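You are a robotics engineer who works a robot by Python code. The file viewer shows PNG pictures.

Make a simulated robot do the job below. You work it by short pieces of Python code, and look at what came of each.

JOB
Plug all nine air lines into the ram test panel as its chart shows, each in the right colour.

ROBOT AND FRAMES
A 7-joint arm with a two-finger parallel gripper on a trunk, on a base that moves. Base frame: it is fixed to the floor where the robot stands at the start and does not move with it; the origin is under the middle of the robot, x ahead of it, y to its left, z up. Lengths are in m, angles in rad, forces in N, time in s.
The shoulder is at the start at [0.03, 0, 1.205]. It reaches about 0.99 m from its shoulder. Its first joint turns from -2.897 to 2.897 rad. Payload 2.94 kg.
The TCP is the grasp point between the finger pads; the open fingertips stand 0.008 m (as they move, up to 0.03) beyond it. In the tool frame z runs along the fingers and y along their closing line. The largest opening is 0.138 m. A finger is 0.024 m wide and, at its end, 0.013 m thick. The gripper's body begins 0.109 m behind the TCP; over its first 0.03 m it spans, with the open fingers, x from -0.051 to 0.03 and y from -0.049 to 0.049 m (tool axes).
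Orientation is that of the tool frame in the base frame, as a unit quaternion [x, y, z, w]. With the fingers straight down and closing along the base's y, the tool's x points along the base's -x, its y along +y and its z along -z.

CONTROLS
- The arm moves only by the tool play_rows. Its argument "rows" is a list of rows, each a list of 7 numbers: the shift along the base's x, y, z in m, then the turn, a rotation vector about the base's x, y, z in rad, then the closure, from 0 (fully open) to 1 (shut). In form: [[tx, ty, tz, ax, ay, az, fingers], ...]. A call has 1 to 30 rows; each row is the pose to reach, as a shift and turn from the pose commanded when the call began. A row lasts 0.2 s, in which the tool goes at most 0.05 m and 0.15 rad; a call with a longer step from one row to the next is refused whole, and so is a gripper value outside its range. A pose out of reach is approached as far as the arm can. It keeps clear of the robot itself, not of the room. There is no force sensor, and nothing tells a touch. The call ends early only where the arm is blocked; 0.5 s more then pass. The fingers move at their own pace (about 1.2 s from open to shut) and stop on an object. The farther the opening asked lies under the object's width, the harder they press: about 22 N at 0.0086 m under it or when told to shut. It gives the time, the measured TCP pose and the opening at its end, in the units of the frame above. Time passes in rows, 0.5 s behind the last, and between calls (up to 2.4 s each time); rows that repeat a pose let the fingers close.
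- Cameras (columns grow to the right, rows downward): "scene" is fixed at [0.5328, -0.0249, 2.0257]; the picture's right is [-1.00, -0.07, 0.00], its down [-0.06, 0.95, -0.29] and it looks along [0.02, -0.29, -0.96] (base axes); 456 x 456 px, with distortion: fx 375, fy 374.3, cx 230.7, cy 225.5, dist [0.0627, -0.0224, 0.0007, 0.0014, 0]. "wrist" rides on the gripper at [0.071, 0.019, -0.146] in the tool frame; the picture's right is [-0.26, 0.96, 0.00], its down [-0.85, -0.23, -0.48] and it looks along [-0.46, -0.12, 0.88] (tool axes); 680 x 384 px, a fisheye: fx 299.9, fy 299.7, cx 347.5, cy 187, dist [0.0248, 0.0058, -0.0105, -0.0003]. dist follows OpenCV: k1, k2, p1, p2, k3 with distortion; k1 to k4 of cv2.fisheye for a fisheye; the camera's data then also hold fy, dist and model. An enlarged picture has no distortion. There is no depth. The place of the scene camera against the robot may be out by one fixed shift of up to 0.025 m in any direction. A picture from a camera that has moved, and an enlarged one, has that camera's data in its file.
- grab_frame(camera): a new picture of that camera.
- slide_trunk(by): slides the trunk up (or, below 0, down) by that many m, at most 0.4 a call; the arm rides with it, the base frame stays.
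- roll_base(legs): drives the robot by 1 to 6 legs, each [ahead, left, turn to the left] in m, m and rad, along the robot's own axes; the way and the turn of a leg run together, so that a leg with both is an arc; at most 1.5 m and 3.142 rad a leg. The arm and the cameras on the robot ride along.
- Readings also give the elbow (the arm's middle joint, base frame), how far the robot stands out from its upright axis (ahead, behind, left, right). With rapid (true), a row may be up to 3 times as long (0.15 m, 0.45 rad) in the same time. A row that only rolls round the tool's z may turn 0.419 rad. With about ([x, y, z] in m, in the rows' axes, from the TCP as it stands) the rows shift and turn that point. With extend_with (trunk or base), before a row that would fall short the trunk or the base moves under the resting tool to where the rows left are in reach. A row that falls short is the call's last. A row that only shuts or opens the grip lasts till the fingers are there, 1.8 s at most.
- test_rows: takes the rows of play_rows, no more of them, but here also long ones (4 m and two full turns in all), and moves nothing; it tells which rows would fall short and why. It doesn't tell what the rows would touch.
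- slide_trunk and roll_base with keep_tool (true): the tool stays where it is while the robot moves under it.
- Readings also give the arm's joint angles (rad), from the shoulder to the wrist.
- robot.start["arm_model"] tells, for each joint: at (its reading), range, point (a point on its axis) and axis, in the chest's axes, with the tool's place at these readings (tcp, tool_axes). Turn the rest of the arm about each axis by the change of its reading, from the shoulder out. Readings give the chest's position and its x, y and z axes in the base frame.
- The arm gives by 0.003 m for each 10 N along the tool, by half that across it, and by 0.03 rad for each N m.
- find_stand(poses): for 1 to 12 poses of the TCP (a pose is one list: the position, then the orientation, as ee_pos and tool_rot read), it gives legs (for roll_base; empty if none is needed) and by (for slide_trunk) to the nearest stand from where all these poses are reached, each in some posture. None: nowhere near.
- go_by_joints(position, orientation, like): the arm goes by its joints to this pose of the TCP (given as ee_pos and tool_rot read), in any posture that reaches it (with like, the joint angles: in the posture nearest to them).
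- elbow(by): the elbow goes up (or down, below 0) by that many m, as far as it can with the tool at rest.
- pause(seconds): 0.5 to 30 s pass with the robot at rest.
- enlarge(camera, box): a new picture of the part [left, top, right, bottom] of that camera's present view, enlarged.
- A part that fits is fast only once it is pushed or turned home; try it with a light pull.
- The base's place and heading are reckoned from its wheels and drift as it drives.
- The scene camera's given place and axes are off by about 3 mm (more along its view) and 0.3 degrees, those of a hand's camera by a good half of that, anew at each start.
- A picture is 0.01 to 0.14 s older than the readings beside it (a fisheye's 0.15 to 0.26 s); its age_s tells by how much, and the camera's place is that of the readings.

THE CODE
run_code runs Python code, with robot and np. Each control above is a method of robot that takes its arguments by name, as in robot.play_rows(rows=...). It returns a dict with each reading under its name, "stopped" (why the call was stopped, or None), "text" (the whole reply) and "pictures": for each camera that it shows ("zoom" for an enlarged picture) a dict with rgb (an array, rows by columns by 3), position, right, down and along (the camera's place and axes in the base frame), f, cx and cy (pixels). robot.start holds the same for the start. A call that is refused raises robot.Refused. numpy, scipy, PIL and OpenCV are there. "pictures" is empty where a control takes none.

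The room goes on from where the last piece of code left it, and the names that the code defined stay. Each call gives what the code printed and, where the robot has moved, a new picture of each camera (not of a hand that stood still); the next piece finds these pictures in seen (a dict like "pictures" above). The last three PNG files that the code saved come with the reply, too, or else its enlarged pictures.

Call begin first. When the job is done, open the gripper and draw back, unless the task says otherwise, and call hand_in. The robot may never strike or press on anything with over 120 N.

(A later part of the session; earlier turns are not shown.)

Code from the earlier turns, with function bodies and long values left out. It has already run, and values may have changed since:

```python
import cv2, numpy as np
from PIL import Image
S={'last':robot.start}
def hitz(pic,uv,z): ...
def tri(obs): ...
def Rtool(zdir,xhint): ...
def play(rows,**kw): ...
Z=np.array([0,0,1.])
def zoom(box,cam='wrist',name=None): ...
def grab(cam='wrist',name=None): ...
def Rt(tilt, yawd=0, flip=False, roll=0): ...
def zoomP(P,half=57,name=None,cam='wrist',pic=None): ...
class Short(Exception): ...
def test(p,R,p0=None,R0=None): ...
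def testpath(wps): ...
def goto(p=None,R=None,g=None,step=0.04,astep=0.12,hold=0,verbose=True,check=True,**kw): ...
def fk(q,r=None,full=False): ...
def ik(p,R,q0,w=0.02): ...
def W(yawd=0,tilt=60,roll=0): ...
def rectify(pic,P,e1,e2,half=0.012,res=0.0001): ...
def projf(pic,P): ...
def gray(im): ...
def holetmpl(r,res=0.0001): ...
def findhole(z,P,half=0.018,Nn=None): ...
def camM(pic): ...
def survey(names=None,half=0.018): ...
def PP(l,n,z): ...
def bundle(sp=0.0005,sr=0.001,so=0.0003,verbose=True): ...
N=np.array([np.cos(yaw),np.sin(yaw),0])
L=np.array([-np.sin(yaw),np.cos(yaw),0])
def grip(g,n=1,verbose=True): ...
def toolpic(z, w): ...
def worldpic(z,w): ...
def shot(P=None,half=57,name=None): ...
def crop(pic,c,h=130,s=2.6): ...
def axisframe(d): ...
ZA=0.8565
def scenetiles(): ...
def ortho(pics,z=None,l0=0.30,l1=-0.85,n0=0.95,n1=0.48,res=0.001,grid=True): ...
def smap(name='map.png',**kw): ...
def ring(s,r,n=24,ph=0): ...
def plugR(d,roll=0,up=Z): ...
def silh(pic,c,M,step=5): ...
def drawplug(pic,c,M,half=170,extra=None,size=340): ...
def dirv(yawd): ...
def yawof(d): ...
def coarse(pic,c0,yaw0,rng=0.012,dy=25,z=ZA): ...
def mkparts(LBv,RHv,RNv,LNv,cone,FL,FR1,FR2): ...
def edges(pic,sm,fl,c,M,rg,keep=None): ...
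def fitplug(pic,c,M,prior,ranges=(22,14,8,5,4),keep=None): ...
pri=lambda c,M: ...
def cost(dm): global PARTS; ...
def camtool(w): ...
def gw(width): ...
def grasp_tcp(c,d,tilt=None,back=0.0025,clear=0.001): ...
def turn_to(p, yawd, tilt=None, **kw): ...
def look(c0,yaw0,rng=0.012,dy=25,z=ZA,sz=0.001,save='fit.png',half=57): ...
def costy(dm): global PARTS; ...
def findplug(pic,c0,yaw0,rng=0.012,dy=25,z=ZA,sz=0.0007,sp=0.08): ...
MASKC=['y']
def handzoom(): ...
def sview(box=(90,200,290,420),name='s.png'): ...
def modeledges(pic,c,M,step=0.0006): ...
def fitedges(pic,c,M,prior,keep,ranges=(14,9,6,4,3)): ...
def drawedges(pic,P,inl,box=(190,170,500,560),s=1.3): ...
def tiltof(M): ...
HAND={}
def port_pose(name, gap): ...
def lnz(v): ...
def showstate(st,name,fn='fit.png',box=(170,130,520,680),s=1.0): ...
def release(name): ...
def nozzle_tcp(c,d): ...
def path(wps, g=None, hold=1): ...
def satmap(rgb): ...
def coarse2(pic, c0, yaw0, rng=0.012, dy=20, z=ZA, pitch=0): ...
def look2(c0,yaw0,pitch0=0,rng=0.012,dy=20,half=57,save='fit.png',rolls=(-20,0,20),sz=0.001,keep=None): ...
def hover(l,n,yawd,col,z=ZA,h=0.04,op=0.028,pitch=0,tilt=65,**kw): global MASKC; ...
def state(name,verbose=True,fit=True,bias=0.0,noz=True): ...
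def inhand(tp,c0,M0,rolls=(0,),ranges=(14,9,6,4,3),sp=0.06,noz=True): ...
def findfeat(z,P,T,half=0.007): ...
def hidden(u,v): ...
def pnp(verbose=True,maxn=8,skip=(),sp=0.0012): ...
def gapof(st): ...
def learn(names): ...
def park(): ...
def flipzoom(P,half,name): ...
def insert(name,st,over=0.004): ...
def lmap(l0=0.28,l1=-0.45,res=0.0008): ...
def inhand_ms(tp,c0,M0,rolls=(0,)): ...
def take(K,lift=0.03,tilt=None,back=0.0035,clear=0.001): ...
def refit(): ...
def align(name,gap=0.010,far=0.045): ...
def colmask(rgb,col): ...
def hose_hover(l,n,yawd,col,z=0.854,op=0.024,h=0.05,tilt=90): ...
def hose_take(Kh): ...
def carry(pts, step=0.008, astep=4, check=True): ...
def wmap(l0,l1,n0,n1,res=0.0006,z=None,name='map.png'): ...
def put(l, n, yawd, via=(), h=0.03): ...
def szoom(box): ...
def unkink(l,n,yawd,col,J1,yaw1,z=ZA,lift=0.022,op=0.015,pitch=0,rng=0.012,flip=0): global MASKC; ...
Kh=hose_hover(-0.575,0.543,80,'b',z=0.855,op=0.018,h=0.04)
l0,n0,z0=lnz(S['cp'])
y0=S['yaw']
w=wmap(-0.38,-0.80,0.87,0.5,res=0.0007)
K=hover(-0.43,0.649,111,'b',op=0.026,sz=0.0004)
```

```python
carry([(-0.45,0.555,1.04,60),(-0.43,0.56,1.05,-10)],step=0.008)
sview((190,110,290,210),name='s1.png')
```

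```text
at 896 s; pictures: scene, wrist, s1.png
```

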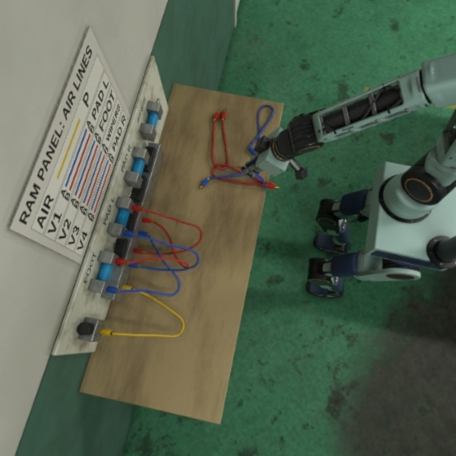

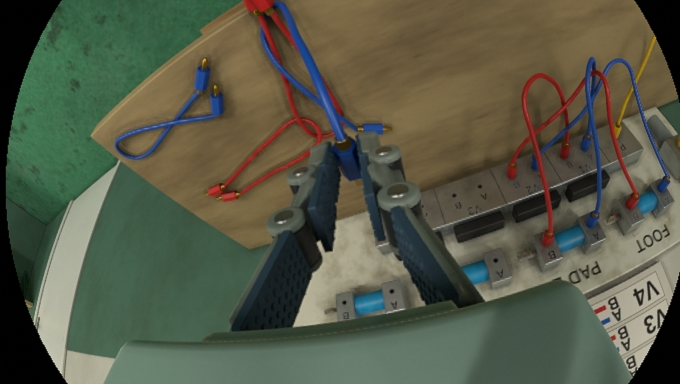

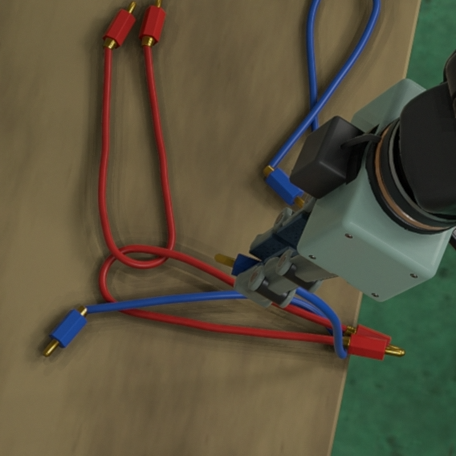

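```python
carry([(-0.41,0.63,1.03,-10),(-0.37,0.69,0.99,0)],step=0.008); a=szoom((150,120,290,260))['rgb']
carry([(-0.325,0.755,0.95,0)],step=0.008); b=szoom((150,120,290,260))['rgb']
Image.fromarray(np.hstack([a,b])).save('a.png')
```

```text
at 903 s; pictures: scene, wrist, a.png
```

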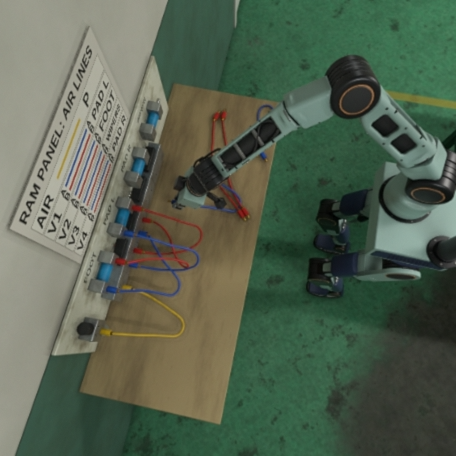

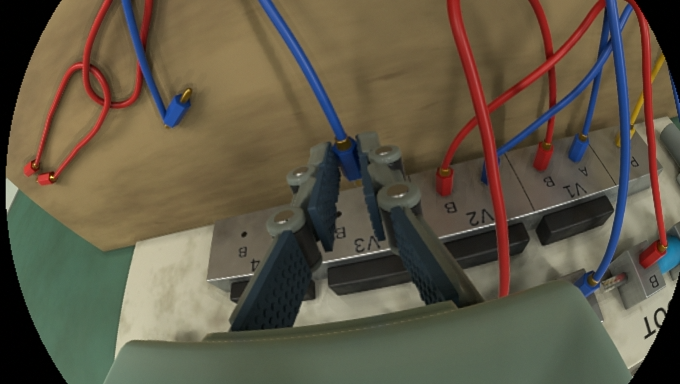

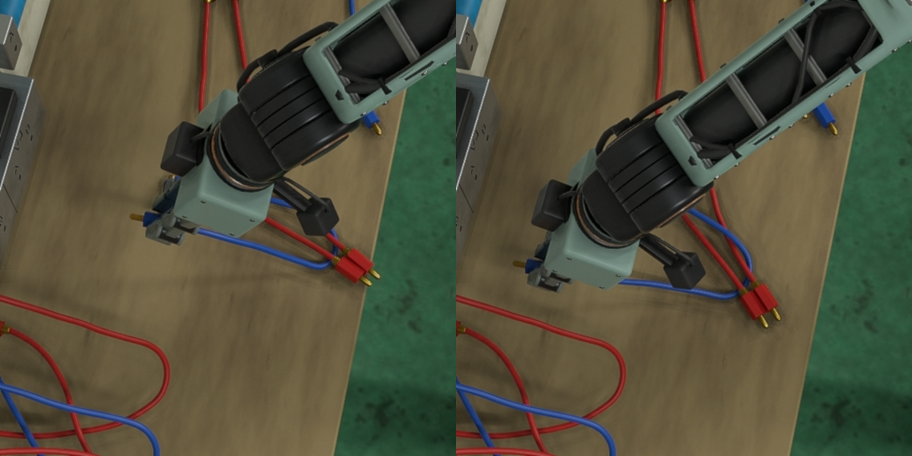

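```python
st=align('V3A'); st=insert('V3A',st); release('V3A')
def park():
    turn_to(PP(S['cp']@L,min(S['cp']@N,0.70),1.14),0,75,verbose=False)
    turn_to(PP(-0.80,0.42,1.16),0,85,verbose=False,hold=1)
park(); lmap(-0.15,-0.82,0.0008)
```

```text
V3A: face [  0.1 -25.    1.6] tip [  0.  -11.    1.7] y/p -0.3 0.5 hand [-15.    0.1  33.6] 66.3 q 0.87 (35, 41) lag [ 0.6 -0.4 -0.9] (7, 6.9)
  V3A: face [ -0.6 -16.2  -0.1] tip [-0.6 -2.2  0. ] y/p -0.1 0.6 hand [-15.    0.1  33.7] 66.4 q 0.87 (34, 41) lag [ 1.4 -0.6 -0.2] (8, 4.4)
  V3A: face [  0.1 -10.4  -0.3] tip [-0.1  3.6 -0.1] y/p -0.5 0.8 hand [-14.9   0.   33.4] 66.6 q 0.87 (0, 0) lag [1.  1.1 0.1] (8, 1.7)
  gaps [4.68 1.06 0.16 0.07] lag [1.1 6.2 0.2] hand [-15.   -0.1  32.8] (8, 2.8)
  pull: hand aim -1.8 mm, gap -0.01 mm
at 925 s; pictures: scene, wrist, fit.png, map.png
```

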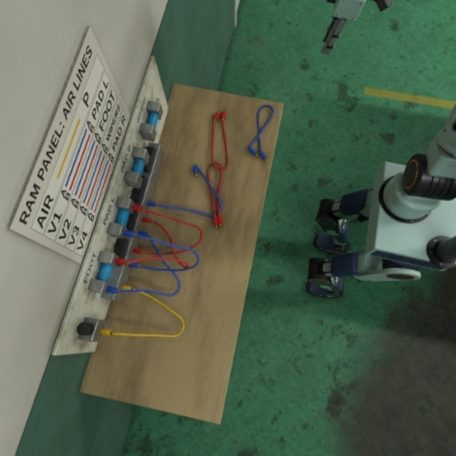

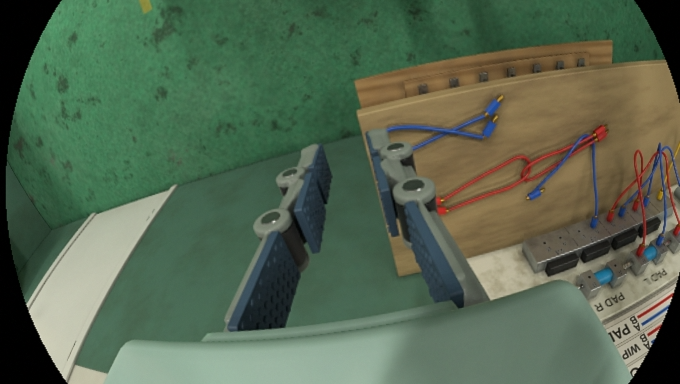

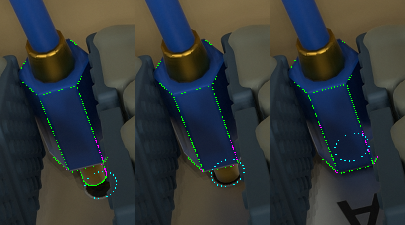

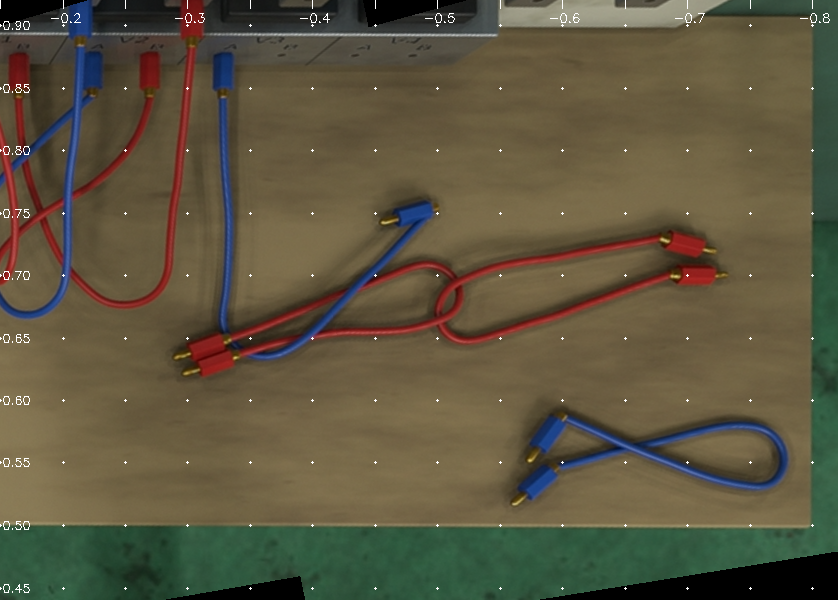

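```python
turn_to(PP(-0.55,0.62,1.12),0,85,verbose=False)
turn_to(PP(-0.46,0.72,1.03),0,88,g=0.0,hold=2,verbose=False)
o1=shot(PP(-0.50,0.68,ZA),57); o2=shot(PP(-0.36,0.65,ZA),65)
a=ortho([o1],l0=-0.45,l1=-0.56,n0=0.73,n1=0.63,res=0.00028,z=0.858,grid=False); b=ortho([o2],l0=-0.28,l1=-0.44,n0=0.70,n1=0.60,res=0.00028,z=0.858,grid=False)
Image.fromarray(np.hstack([b[:355],a[:355]])).save('a.png')
```

```text
at 929 s; pictures: scene, wrist, a.png
```

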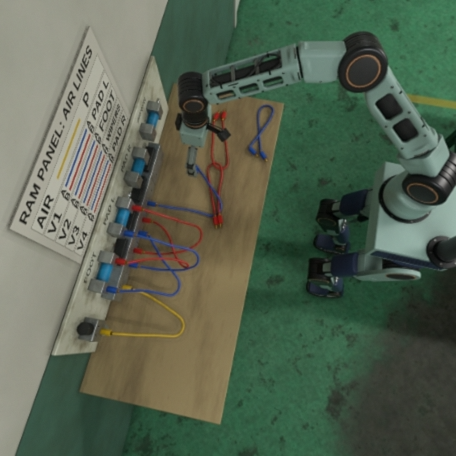

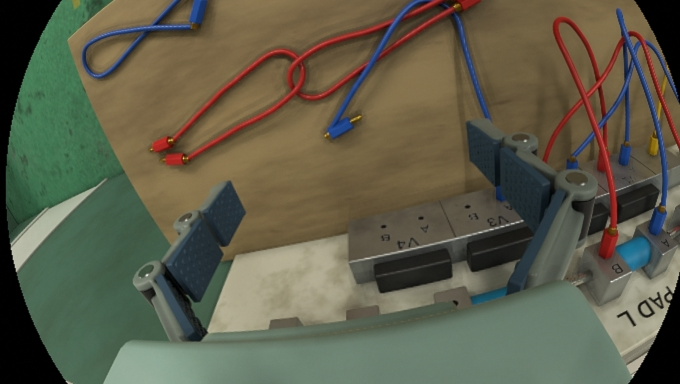

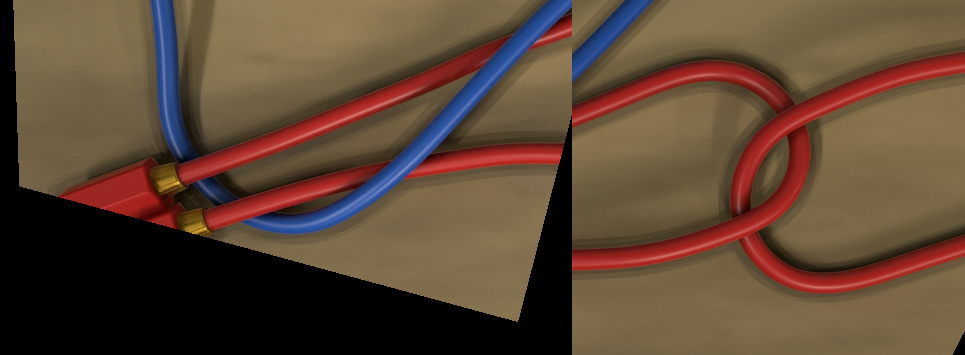

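```python
w=shot(); T=hitz(w,(361,117),ZA); F=hitz(w,(325,136),ZA); d=(T-F)/np.linalg.norm(T-F); c=T-0.014*d; print(lnz(c),yawof(d))
turn_to(PP(-0.46,0.72,1.02),100,90,g=gw(0.012),verbose=False)
l,n=unkink(c@L,c@N,yawof(d),'b',(-0.46,0.578),-115,op=0.012,lift=0.04)
turn_to(PP(-0.45,0.60,1.0),-60,90,verbose=False); turn_to(PP(-0.43,0.66,1.06),0,88,g=0.0,hold=2,verbose=False)
w=wmap(-0.2,-0.76,0.85,0.5,res=0.0008)
```

```text
[-0.4658  0.7477  0.8565] 103.90068444034775
plug [-0.4651  0.7473  0.857 ] yaw 105.8 pitch/roll [0.8 1.2] {'n': 328, 'inl': 310, 'noz': (86, 86), 'q': 0.94, 'coarse': 0.62}
width 0.0059
at 958 s; pictures: scene, wrist, fit0.png, map.png
```

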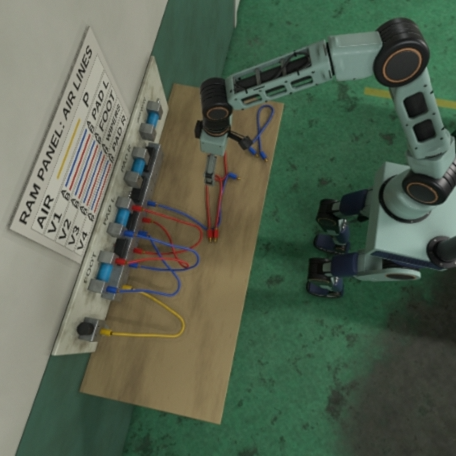

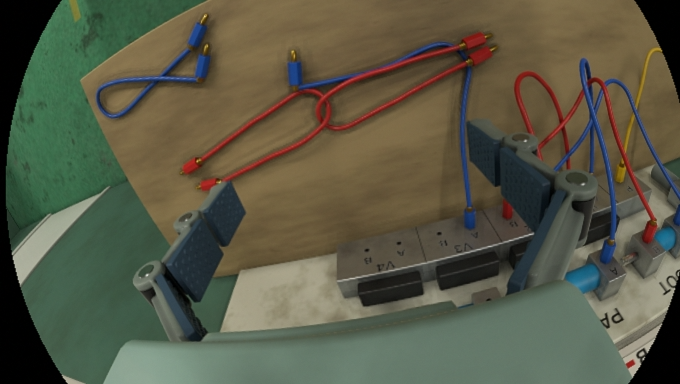

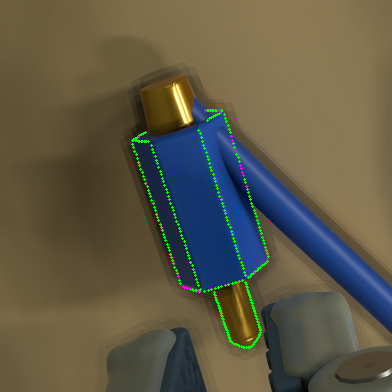

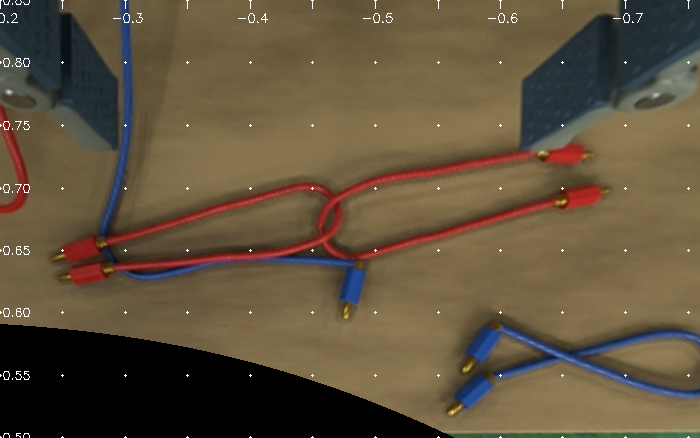

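```python
turn_to(PP(-0.38,0.68,1.03),105,90,g=gw(0.018),verbose=False)
Kh=hose_hover(-0.368,0.68,105,'r',z=0.856,op=0.018,h=0.04)
hose_take(Kh); l0,n0,z0=lnz(S['cp']); y0=S['yaw']
carry([(l0,n0,z0+0.04,y0),(-0.41,0.705,z0+0.045,y0-12),(-0.44,0.735,z0+0.04,y0-28),(-0.45,0.733,z0+0.002,y0-28)],step=0.007)
grip(gw(0.018),2,False); goto(S['cp']+0.07*Z,step=0.012,verbose=False)
turn_to(PP(-0.45,0.68,1.06),0,88,g=0.0,hold=2,verbose=False)
w=wmap(-0.2,-0.76,0.85,0.5,res=0.0008)
```

```text
hose at [-0.367   0.6838  0.856 ] yaw 108.7 apparent width 5.6
width 0.0056
at 980 s; pictures: scene, wrist, fit.png, map.png
```

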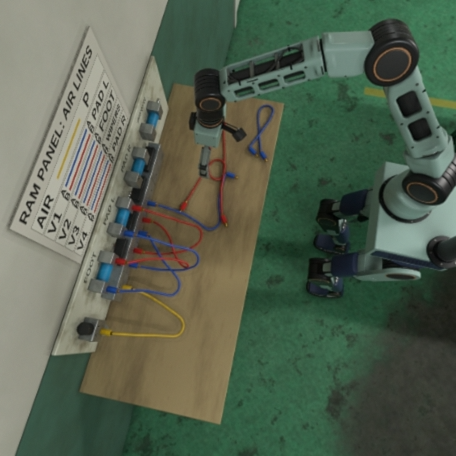

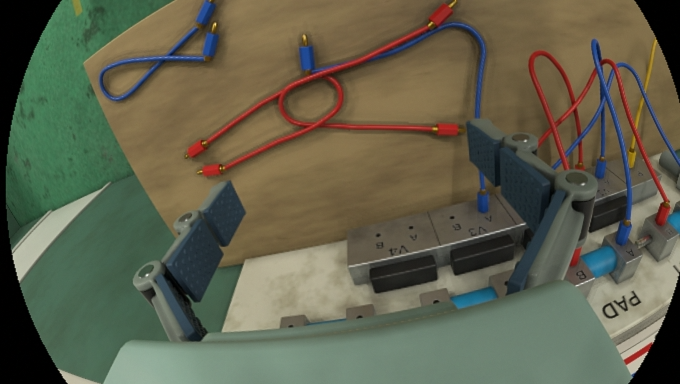

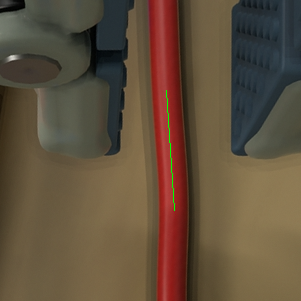

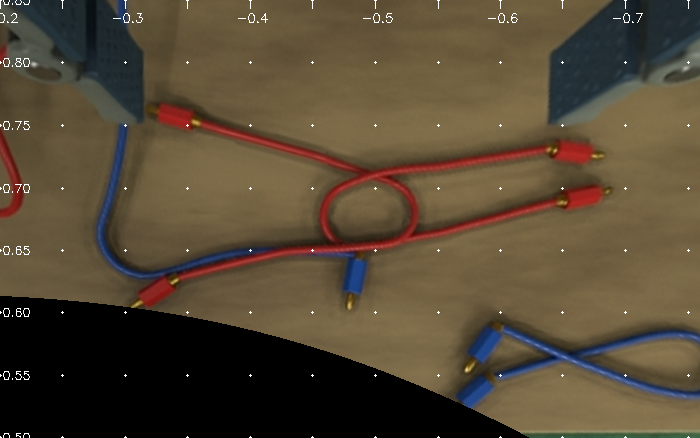

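```python
def pick(l,n,yawd,col,op=0.026,back=0.005,lift=0.03,zpre=1.03,**kw):
    turn_to(PP(l,n,zpre)-0.04*dirv(yawd),yawd,70,g=gw(op),verbose=False)
    K=hover(l,n,yawd,col,op=op,sz=kw.pop('sz',0.0004),**kw)
    if K['info']['q']<0.7: raise Short('fit')
    take(K,lift=lift,back=back)
pick(-0.327,0.761,75,'r')
carry([(-0.36,0.76,0.935,35),(-0.3575,0.77,0.935,0)],step=0.008)
st=align('V3B'); st=insert('V3B',st); release('V3B')
turn_to(PP(-0.5,0.68,1.07),0,88,g=0.0,hold=2,verbose=False)
w=wmap(-0.24,-0.78,0.85,0.5,res=0.0008)
```

```text
plug [-0.3276  0.7618  0.8563] yaw 75.2 pitch/roll [0.9 5.9] {'n': 305, 'inl': 234, 'noz': (26, 47), 'q': 0.76, 'coarse': 0.82}
width 0.0159 expected [-14.5   0.   35.2] 65.0 fit [-15.3  -0.2  34.8] 64.1 roll -6.1 {'n': 180, 'inl': 156, 'noz': (37, 37), 'q': 0.86}
  V3B: face [ -0.1 -24.2   0.4] tip [ -0.2 -10.2   0.6] y/p -0.2 0.6 hand [-15.4  -0.3  35.4] 64.0 q 0.82 (38, 38) lag [ 0.4 -0.1 -0.3] (6, 1.1)
  V3B: face [ -0.7 -16.4   0.5] tip [-0.7 -2.4  0.7] y/p -0.2 0.7 hand [-15.4  -0.3  35.3] 64.2 q 0.86 (38, 38) lag [ 1.1 -0.3 -0.6] (7, 5.3)
  V3B: face [ -0.  -10.4  -0.5] tip [-0.1  3.6 -0.7] y/p -0.4 -0.6 hand [-15.   -0.3  35.5] 63.1 q 0.82 (0, 0) lag [ 0.9  1.4 -0.5] (7, 1.3)
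  gaps [2.06 0.63 0.62] lag [ 1.   5.7 -0.3] hand [-15.2  -0.4  35. ] (7, 2.4)
  pull: hand aim -1.8 mm, gap 0.71 mm
at 1009 s; pictures: scene, wrist, hand.png, fit.png, map.png
```

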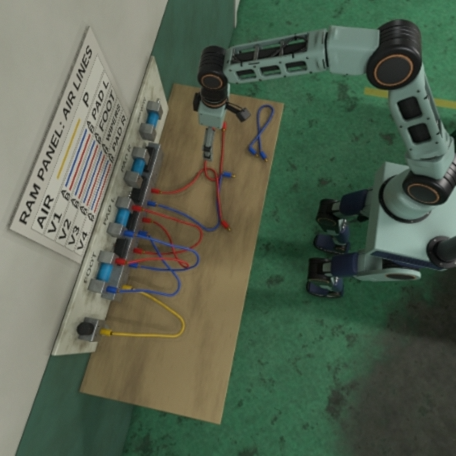

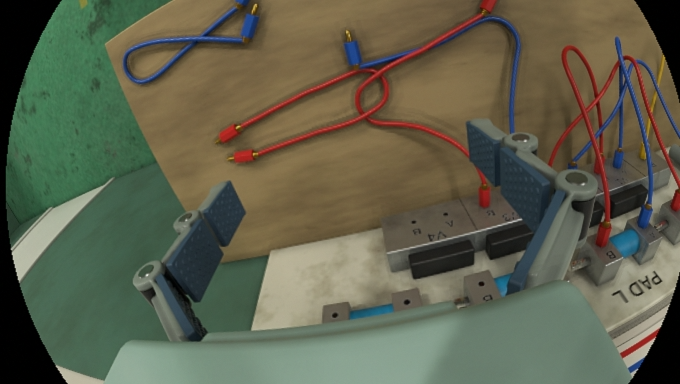

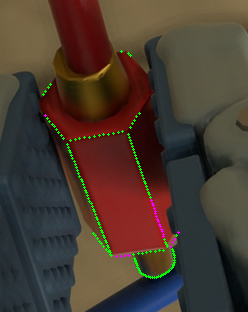

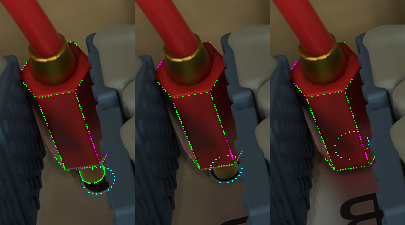

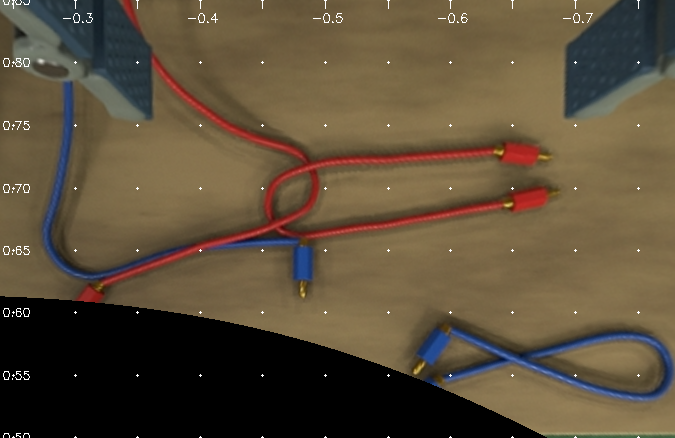

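```python
pick(-0.668,0.727,-93,'r',op=0.024)
carry([(-0.62,0.76,0.94,-70),(-0.54,0.79,0.945,-35),(-0.47,0.78,0.94,0)],step=0.008)
st=align('V4B'); st=insert('V4B',st); release('V4B')
park(); lmap(-0.2,-0.82,0.0008)
```

```text
plug [-0.6661  0.7268  0.8561] yaw -97.4 pitch/roll [-0.7 -3.3] {'n': 304, 'inl': 277, 'noz': (40, 46), 'q': 0.91, 'coarse': 0.81}
width 0.0161 expected [-15.    0.   34.6] 65.0 fit [-16.9  -0.2  37.1] 65.5 roll -4.1 {'n': 182, 'inl': 159, 'noz': (34, 39), 'q': 0.86}
  V4B: face [ -1.  -25.5  -1.4] tip [ -1.1 -11.5  -1.3] y/p -0.5 0.5 hand [-15.1  -0.1  33.2] 65.5 q 0.88 (40, 40) lag [1.1 0.2 0.9] (6, 3.8)
  V4B: face [ -0.1 -15.5   0.7] tip [-0.2 -1.5  0.9] y/p -0.5 0.6 hand [-15.1  -0.1  33.2] 65.6 q 0.89 (40, 40) lag [ 0.7 -0.8 -0.4] (5, 1.0)
  V4B: face [ -0.  -10.1  -0.8] tip [-0.2  3.9 -0.8] y/p -0.7 0.2 hand [-14.9  -0.3  33.4] 65.3 q 0.85 (0, 0) lag [0.6 0.8 0.2] (5, 0.7)
  gaps [1.91 0.58 0.55] lag [ 0.7  5.1 -0.4] hand [-14.9  -0.3  33.1] (6, 1.4)
  pull: hand aim -1.7 mm, gap 0.63 mm
at 1043 s; pictures: scene, wrist, hand.png, fit.png, map.png
```

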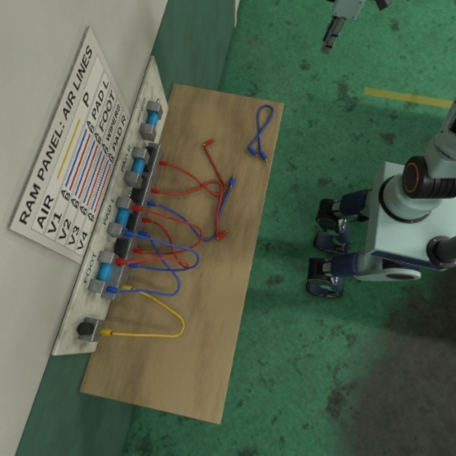

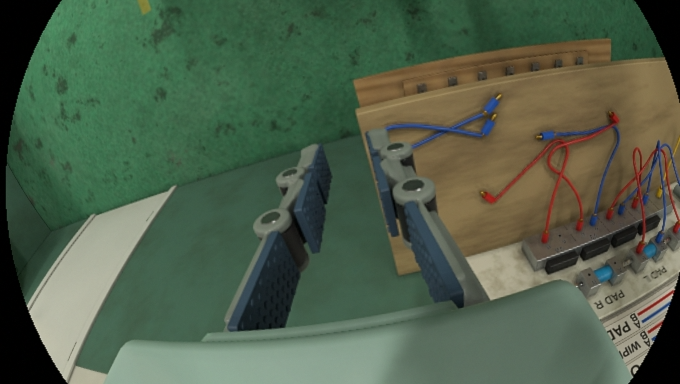

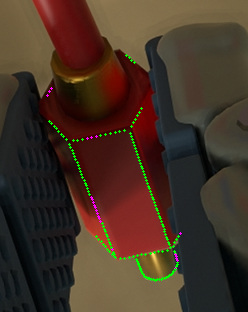

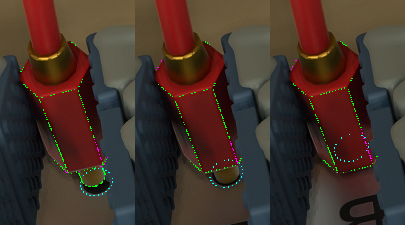

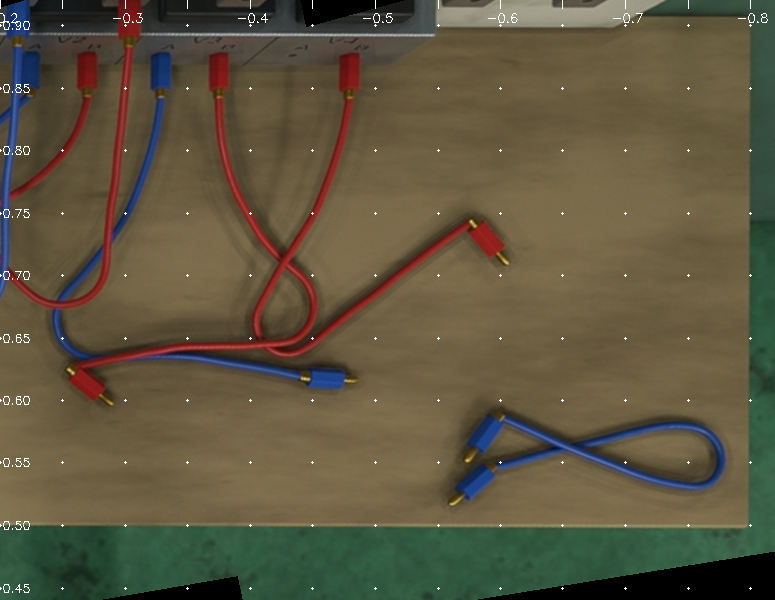

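```python
def unkink(l,n,yawd,col,J1,yaw1,z=ZA,lift=0.022,op=0.015,pitch=0,rng=0.014,flip=0):
    global MASKC
    MASKC=[col]; c0=PP(l,n,z); d=dirv(yawd)
    def ntcp(c,d): return c+0.0138*d+Z*0.0228
    pl=ntcp(c0,d)+(0.04*Z-0.045*d if flip else 0.028*Z)
    turn_to(pl+0.04*Z,yawd+flip,90,g=gw(op),verbose=False); turn_to(pl,yawd+flip,90,hold=2,step=0.015,verbose=False)
    K=look2(c0,yawd,pitch,rng=rng,save='fit0.png',sz=0.0005)
    if K['info']['q']<0.6: raise Short('poor plug fit')
    dlt=ntcp(K['c'],dirv(K['yaw']))-K['p']
    turn_to(S['cp']+dlt+0.022*Z,K['yaw']+flip,90,step=0.012,verbose=False); goto(S['cp']-0.022*Z,step=0.006,hold=1,verbose=False)
    grip(gw(0.007),1,False); r=grip(1.0,2)
    if not 0.004<r['gripper_width']<0.008: raise Short('nozzle grip')
    dz=K['c'][2]-ZA if abs(K['c'][2]-ZA)>0.003 else 0; zdown=S['cp'][2]-dz
    goto(S['cp']+lift*Z,step=0.008,verbose=False)
    y0=S['yaw']-flip; J0=S['cp']-0.045*dirv(y0); J1=PP(J1[0],J1[1],J0[2]); k=int(max(abs(yaw1-y0)/5,np.linalg.norm(J1-J0)/0.006))+1; wps=[]
    for t in np.linspace(0,1,k+1)[1:]:
        yy=y0+(yaw1-y0)*t; wps.append((J0+(J1-J0)*min(1,t*1.6)+0.045*dirv(yy),W(yy+flip,90)))
    path(wps); S['yaw']=yaw1+flip
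    p=S['cp'].copy(); p[2]=zdown+0.0005; goto(p,step=0.007,hold=4,verbose=False)
    grip(gw(0.018),2,False); goto(S['cp']+0.035*Z,step=0.01,verbose=False)
    c=p-0.0138*dirv(yaw1); return c@L,c@N
turn_to(PP(-0.6,0.68,1.06),42,90,verbose=False)
l,n=unkink(-0.597,0.718,-138,'r',(-0.595,0.655),-100,flip=180,lift=0.012)
turn_to(PP(-0.45,0.64,1.07),0,88,g=0.0,hold=2,verbose=False)
w=wmap(-0.2,-0.76,0.85,0.5,res=0.0008)
```

```text
plug [-0.5944  0.7208  0.8558] yaw -139.6 pitch/roll [-0.9 -3.7] {'n': 349, 'inl': 302, 'noz': (97, 100), 'q': 0.85, 'coarse': 0.78}
width 0.0061
at 1062 s; pictures: scene, wrist, fit0.png, map.png
```

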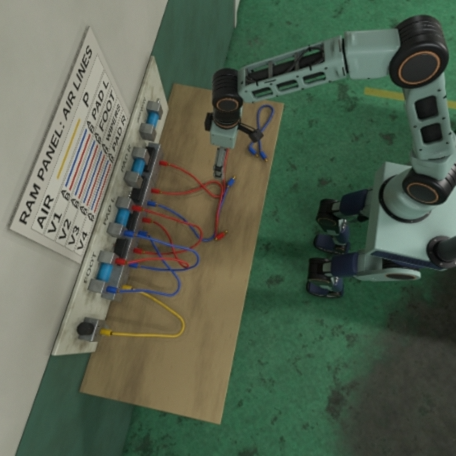

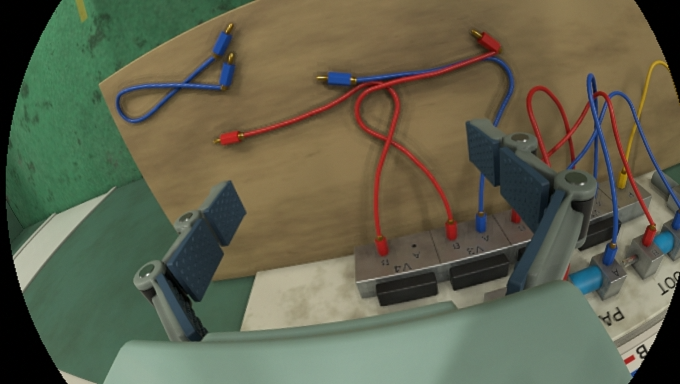

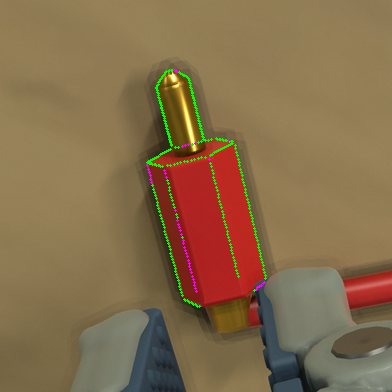

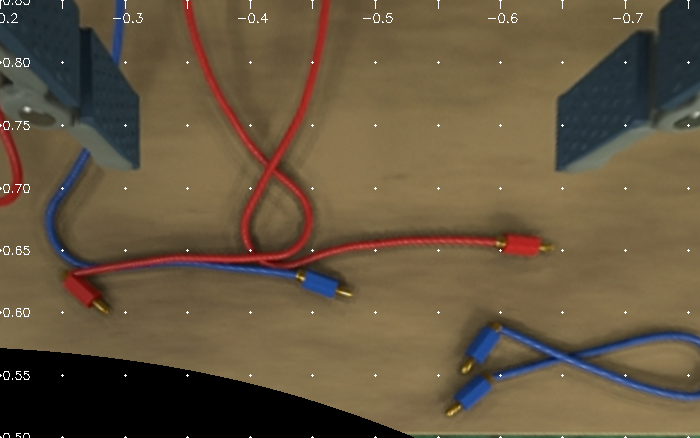

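```python
turn_to(PP(-0.3,0.6,1.06),45,90,verbose=False)
l,n=unkink(-0.276,0.609,-135,'r',(-0.262,0.602),-235,flip=180,lift=0.02)
turn_to(PP(-0.29,0.6,1.03),0,88,g=gw(0.06),hold=2,verbose=False)
w=wmap(-0.16,-0.52,0.72,0.52,res=0.0008)
```

```text
plug [-0.2767  0.6079  0.8564] yaw -131.5 pitch/roll [-0.8 -4.2] {'n': 353, 'inl': 300, 'noz': (100, 103), 'q': 0.84, 'coarse': 0.74}
width 0.0061
at 1082 s; pictures: scene, wrist, fit0.png, map.png
```

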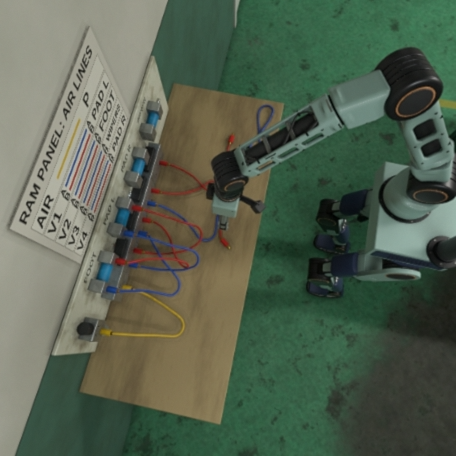

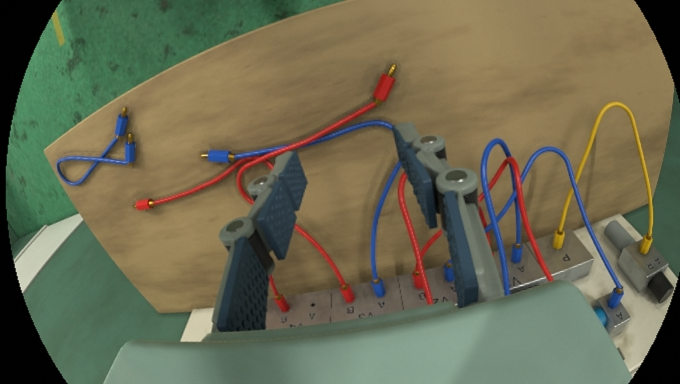

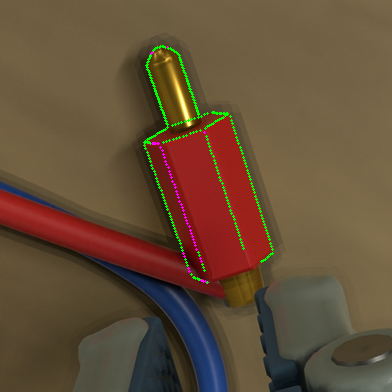

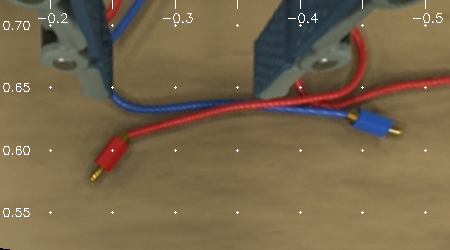

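```python
turn_to(PP(-0.3,0.6,1.06),143,80,verbose=False)
pick(-0.241,0.588,143,'r',rng=0.015,zpre=1.04)
carry([(-0.29,0.60,0.95,125),(-0.36,0.60,1.02,90),(-0.46,0.63,1.07,40),(-0.54,0.70,1.07,0),(-0.563,0.77,1.055,0)],step=0.01)
st=align('WB'); sview((130,90,280,240),name='s1.png')
```

```text
plug [-0.2402  0.5884  0.8554] yaw 142.6 pitch/roll [-0.6  3.6] {'n': 303, 'inl': 278, 'noz': (41, 44), 'q': 0.92, 'coarse': 0.6}
width 0.0162 expected [-14.9   0.   34.6] 65.0 fit [-16.6   0.3  36.7] 65.8 roll -3.9 {'n': 184, 'inl': 171, 'noz': (38, 41), 'q': 0.92}
  WB: face [  0.2 -24.3  -0.9] tip [  0.1 -10.3  -1.1] y/p -0.4 -0.6 hand [-14.5   0.6  33.2] 65.0 q 0.86 (31, 40) lag [ 0.6  0.2 -0.7] (8, 4.2)
at 1108 s; pictures: scene, wrist, hand.png, fit.png, s1.png
```

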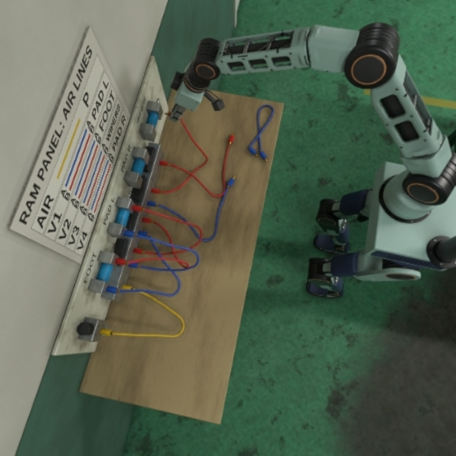

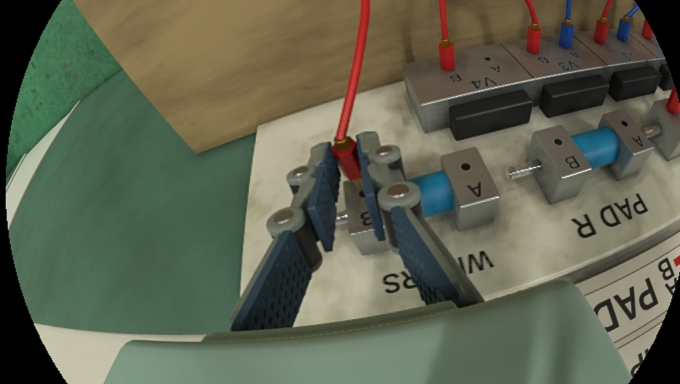

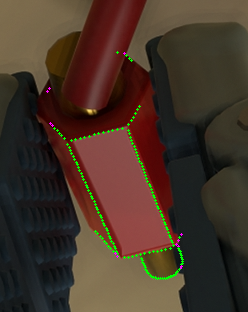

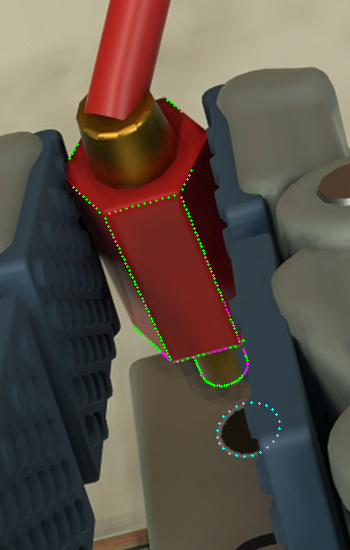

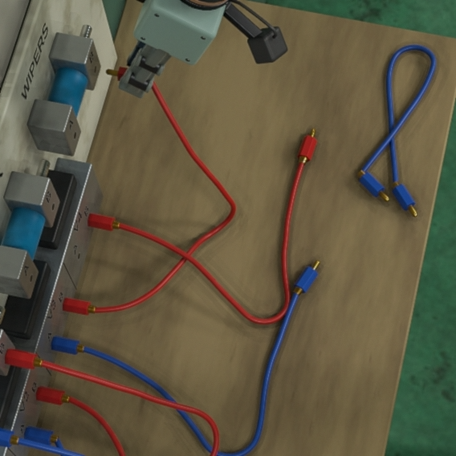

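```python
st=insert('WB',st); release('WB')
turn_to(PP(-0.56,0.68,1.12),0,75,verbose=False); turn_to(PP(-0.48,0.62,1.04),0,88,g=gw(0.09),hold=2,verbose=False)
w=wmap(-0.33,-0.68,0.74,0.52,res=0.0006)
```

```text
WB: face [ -0.5 -17.   -1. ] tip [-0.5 -3.  -1. ] y/p -0.2 0.1 hand [-14.6   0.6  32.8] 65.8 q 0.87 (30, 40) lag [1.3 0.7 0.4] (8, 3.7)
  WB: face [ 0.4 -9.6  0.4] tip [0.1 4.4 0.1] y/p -1.1 -1.5 hand [-14.2   0.4  32.9] 64.2 q 0.89 (0, 0) lag [ 0.6  1.4 -0.6] (8, 2.5)
  gaps [ 1.87  0.03 -0.02] lag [ 1.   6.5 -0.3] hand [-13.7   0.1  32.8] (8, 2.5)
  pull: hand aim -1.9 mm, gap 0.07 mm
at 1121 s; pictures: scene, wrist, fit.png, map.png
```

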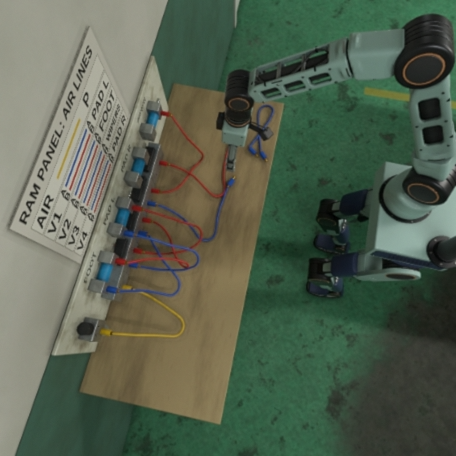

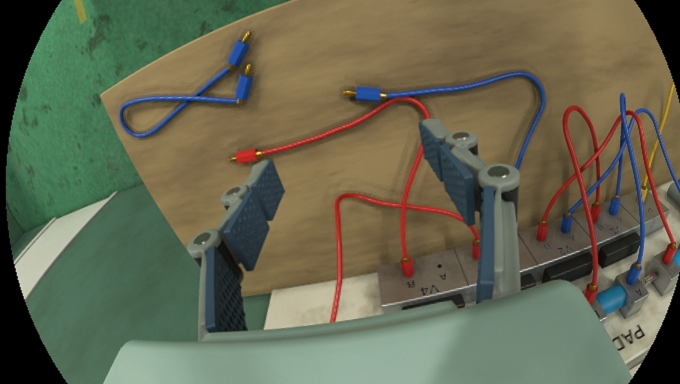

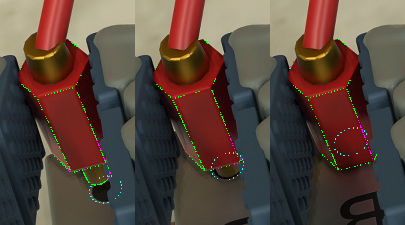

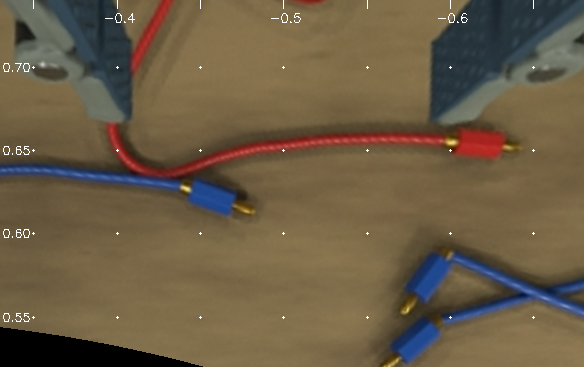

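```python
def take(K,lift=0.03,tilt=None,back=0.0045,clear=0.001,slide=0.0):
    if tilt is None: tilt=float(np.clip(65-K['pitch'],60,85))
    tg=grasp_tcp(K['c'],K['M'][:,0],tilt,back,clear); dlt=tg-K['p']; sl=slide*dirv(K['yaw'])
    turn_to(S['cp']+dlt+0.016*Z+sl,K['yaw'],tilt,step=0.015,verbose=False)
    goto(S['cp']-(0.015 if slide else 0.016)*Z,step=0.006,hold=1,verbose=False)
    if slide: goto(S['cp']-sl,step=0.004,verbose=False); goto(S['cp']-0.001*Z,hold=1,verbose=False)
    if S['g']<gw(0.0225): grip(gw(0.019),1,False)
    r=grip(1.0,2,False)
    Rm=W(K['yaw'],tilt).as_matrix(); c0=Rm.T@(K['c']-tg); M0=Rm.T@K['M']; c0[1]=0
    goto(S['cp']+lift*Z,step=0.01,hold=1,verbose=False)
    tp,wp,w=handzoom(); wd=S['last']['gripper_width']
    d=M0[:,0].copy(); d[1]=0; M00=plugR(d,0,up=np.array([0,0,-1.]))
    c,M,info,(P,inl)=inhand_ms(tp,c0,M00,rolls=np.radians([0,12,-12] if wd>0.0152 else [30,20,-20]))
    print('width',wd,'expected',(c0*1000).round(1),round(tiltof(M0),1),'fit',(c*1000).round(1),round(tiltof(M),1),'roll',np.degrees(np.arcsin(M[1,2])).round(1),info)
    HAND.update(c=c,M=M); Image.fromarray(drawedges(tp,P,inl,s=0.8)).save('hand.png')
    if info['q']<0.7 or not 0.012<wd<0.018: raise Short('poor grip fit')
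turn_to(PP(-0.44,0.62,1.03),-108,70,g=gw(0.022),verbose=False)
K=hover(-0.469,0.618,-108,'b',op=0.022,sz=0.0004)
if K['info']['q']<0.7: raise Short('fit')
take(K,lift=0.03,slide=0.022)
carry([(-0.43,0.60,1.02,-90),(-0.44,0.65,1.08,-40),(-0.48,0.72,1.075,0),(-0.487,0.77,1.055,0)],step=0.01)
st=align('WA'); sview((130,90,280,240),name='s1.png')
```

```text
plug [-0.4693  0.6198  0.8571] yaw -109.9 pitch/roll [-0.5  3.1] {'n': 303, 'inl': 257, 'noz': (44, 44), 'q': 0.85, 'coarse': 0.72}
width 0.0161 expected [-14.5   0.   34.5] 65.0 fit [-14.4  -0.6  34.6] 65.3 roll -3.0 {'n': 182, 'inl': 160, 'noz': (39, 40), 'q': 0.87}
  WA: face [  0.9 -24.3   1. ] tip [  0.9 -10.3   1. ] y/p 0.0 0.1 hand [-13.2  -0.4  32.2] 65.2 q 0.87 (34, 40) lag [ 0.8  0.  -0.3] (8, 3.0)
at 1145 s; pictures: scene, wrist, hand.png, fit.png, s1.png
```

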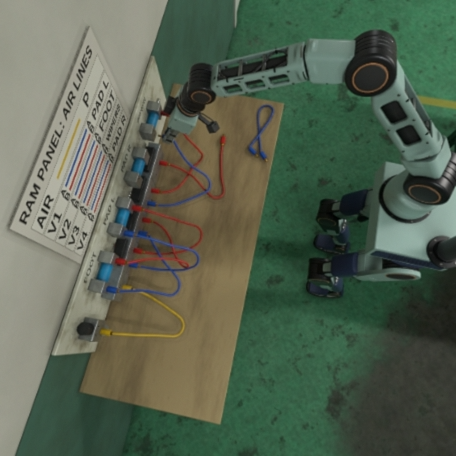

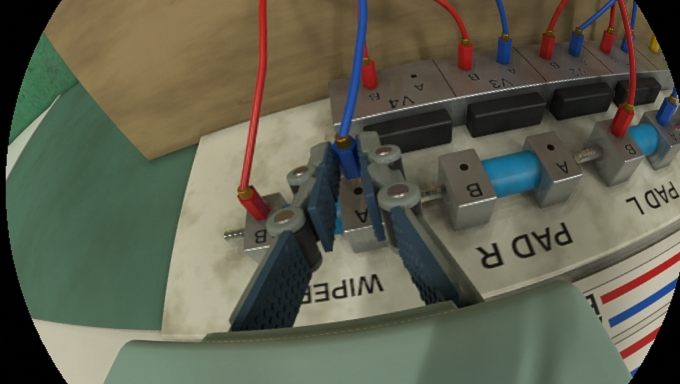

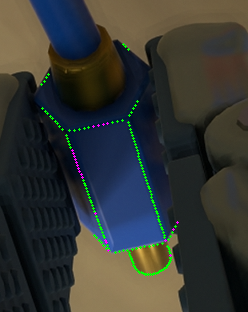

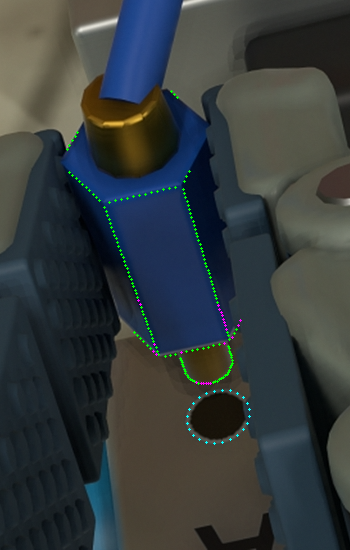

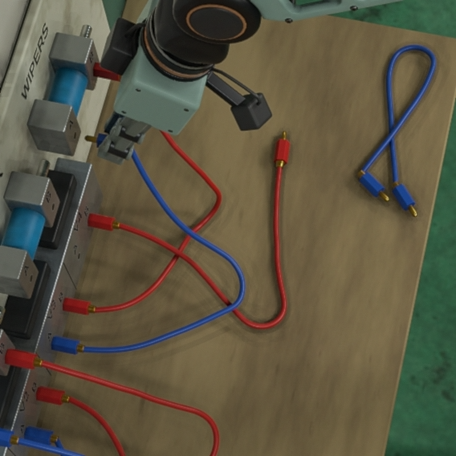

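```python
st=insert('WA',st); release('WA'); park(); lmap(-0.15,-0.82,0.0008)
```

```text
WA: face [  1.  -16.7   0.4] tip [ 1.  -2.7  0.5] y/p 0.0 0.3 hand [-13.2  -0.4  32.1] 65.4 q 0.95 (40, 40) lag [ 0.2  0.2 -0.3] (8, 1.2)
  WA: face [ 0.  -9.9 -0.4] tip [ 0.   4.1 -0.1] y/p 0.1 1.1 hand [-13.5  -0.4  32.2] 66.2 q 0.89 (0, 0) lag [0.5 1.9 0.2] (8, 2.1)
  gaps [2.26 0.49 0.48] lag [ 0.6  5.9 -0.5] hand [-13.1  -0.4  32.4] (8, 0.8)
  pull: hand aim -1.8 mm, gap 0.63 mm
at 1160 s; pictures: scene, wrist, fit.png, map.png
```

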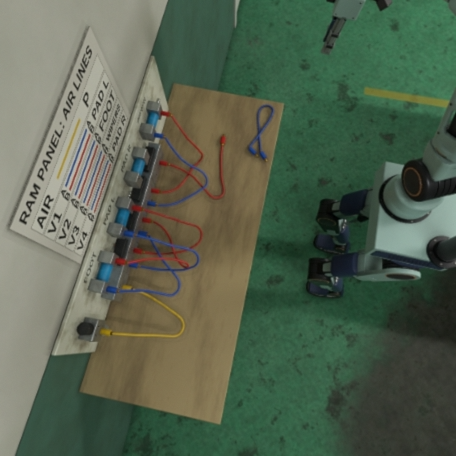

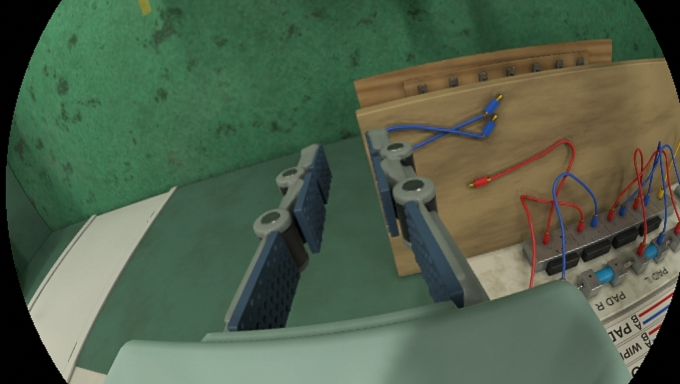

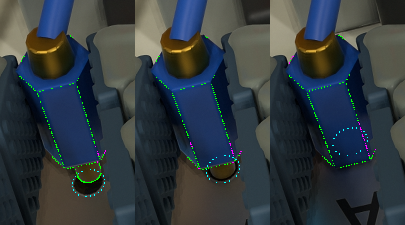

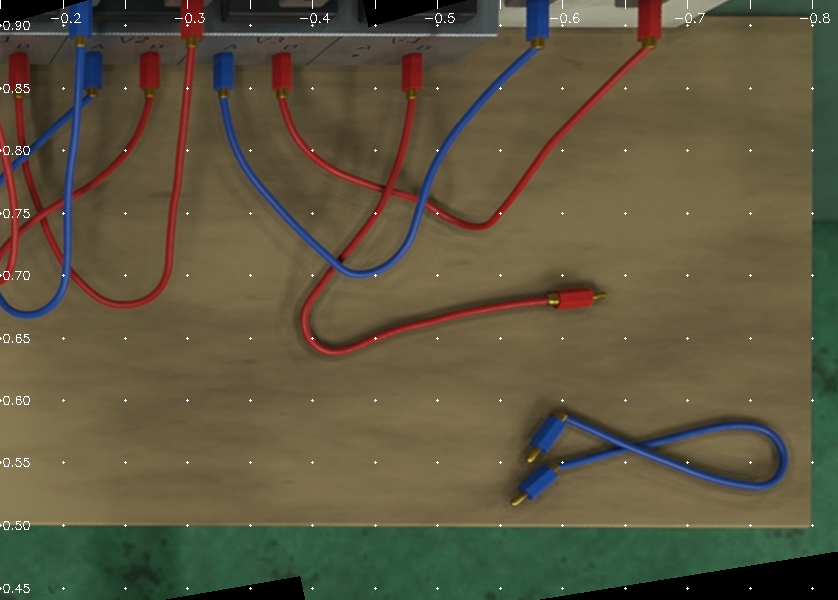

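```python
turn_to(PP(-0.62,0.55,1.06),129,75,g=gw(0.022),verbose=False)
K=hover(-0.569,0.526,129,'b',op=0.022,sz=0.0004,rng=0.01,dy=12)
if K['info']['q']<0.7: raise Short('fit')
take(K,lift=0.03,slide=0.02)
carry([(-0.56,0.57,0.98,110),(-0.50,0.60,1.06,70),(-0.40,0.60,1.08,30)],step=0.008)
sview((170,90,310,230),name='s1.png')
```

```text
plug [-0.5676  0.5287  0.8562] yaw 131.0 pitch/roll [-0.5  3.4] {'n': 304, 'inl': 293, 'noz': (43, 46), 'q': 0.96, 'coarse': 0.53}
width 0.0161 expected [-14.4   0.   34.5] 65.0 fit [-16.8   0.1  36.4] 65.4 roll -4.0 {'n': 182, 'inl': 168, 'noz': (34, 39), 'q': 0.92}
at 1181 s; pictures: scene, wrist, fit.png, hand.png, s1.png
```

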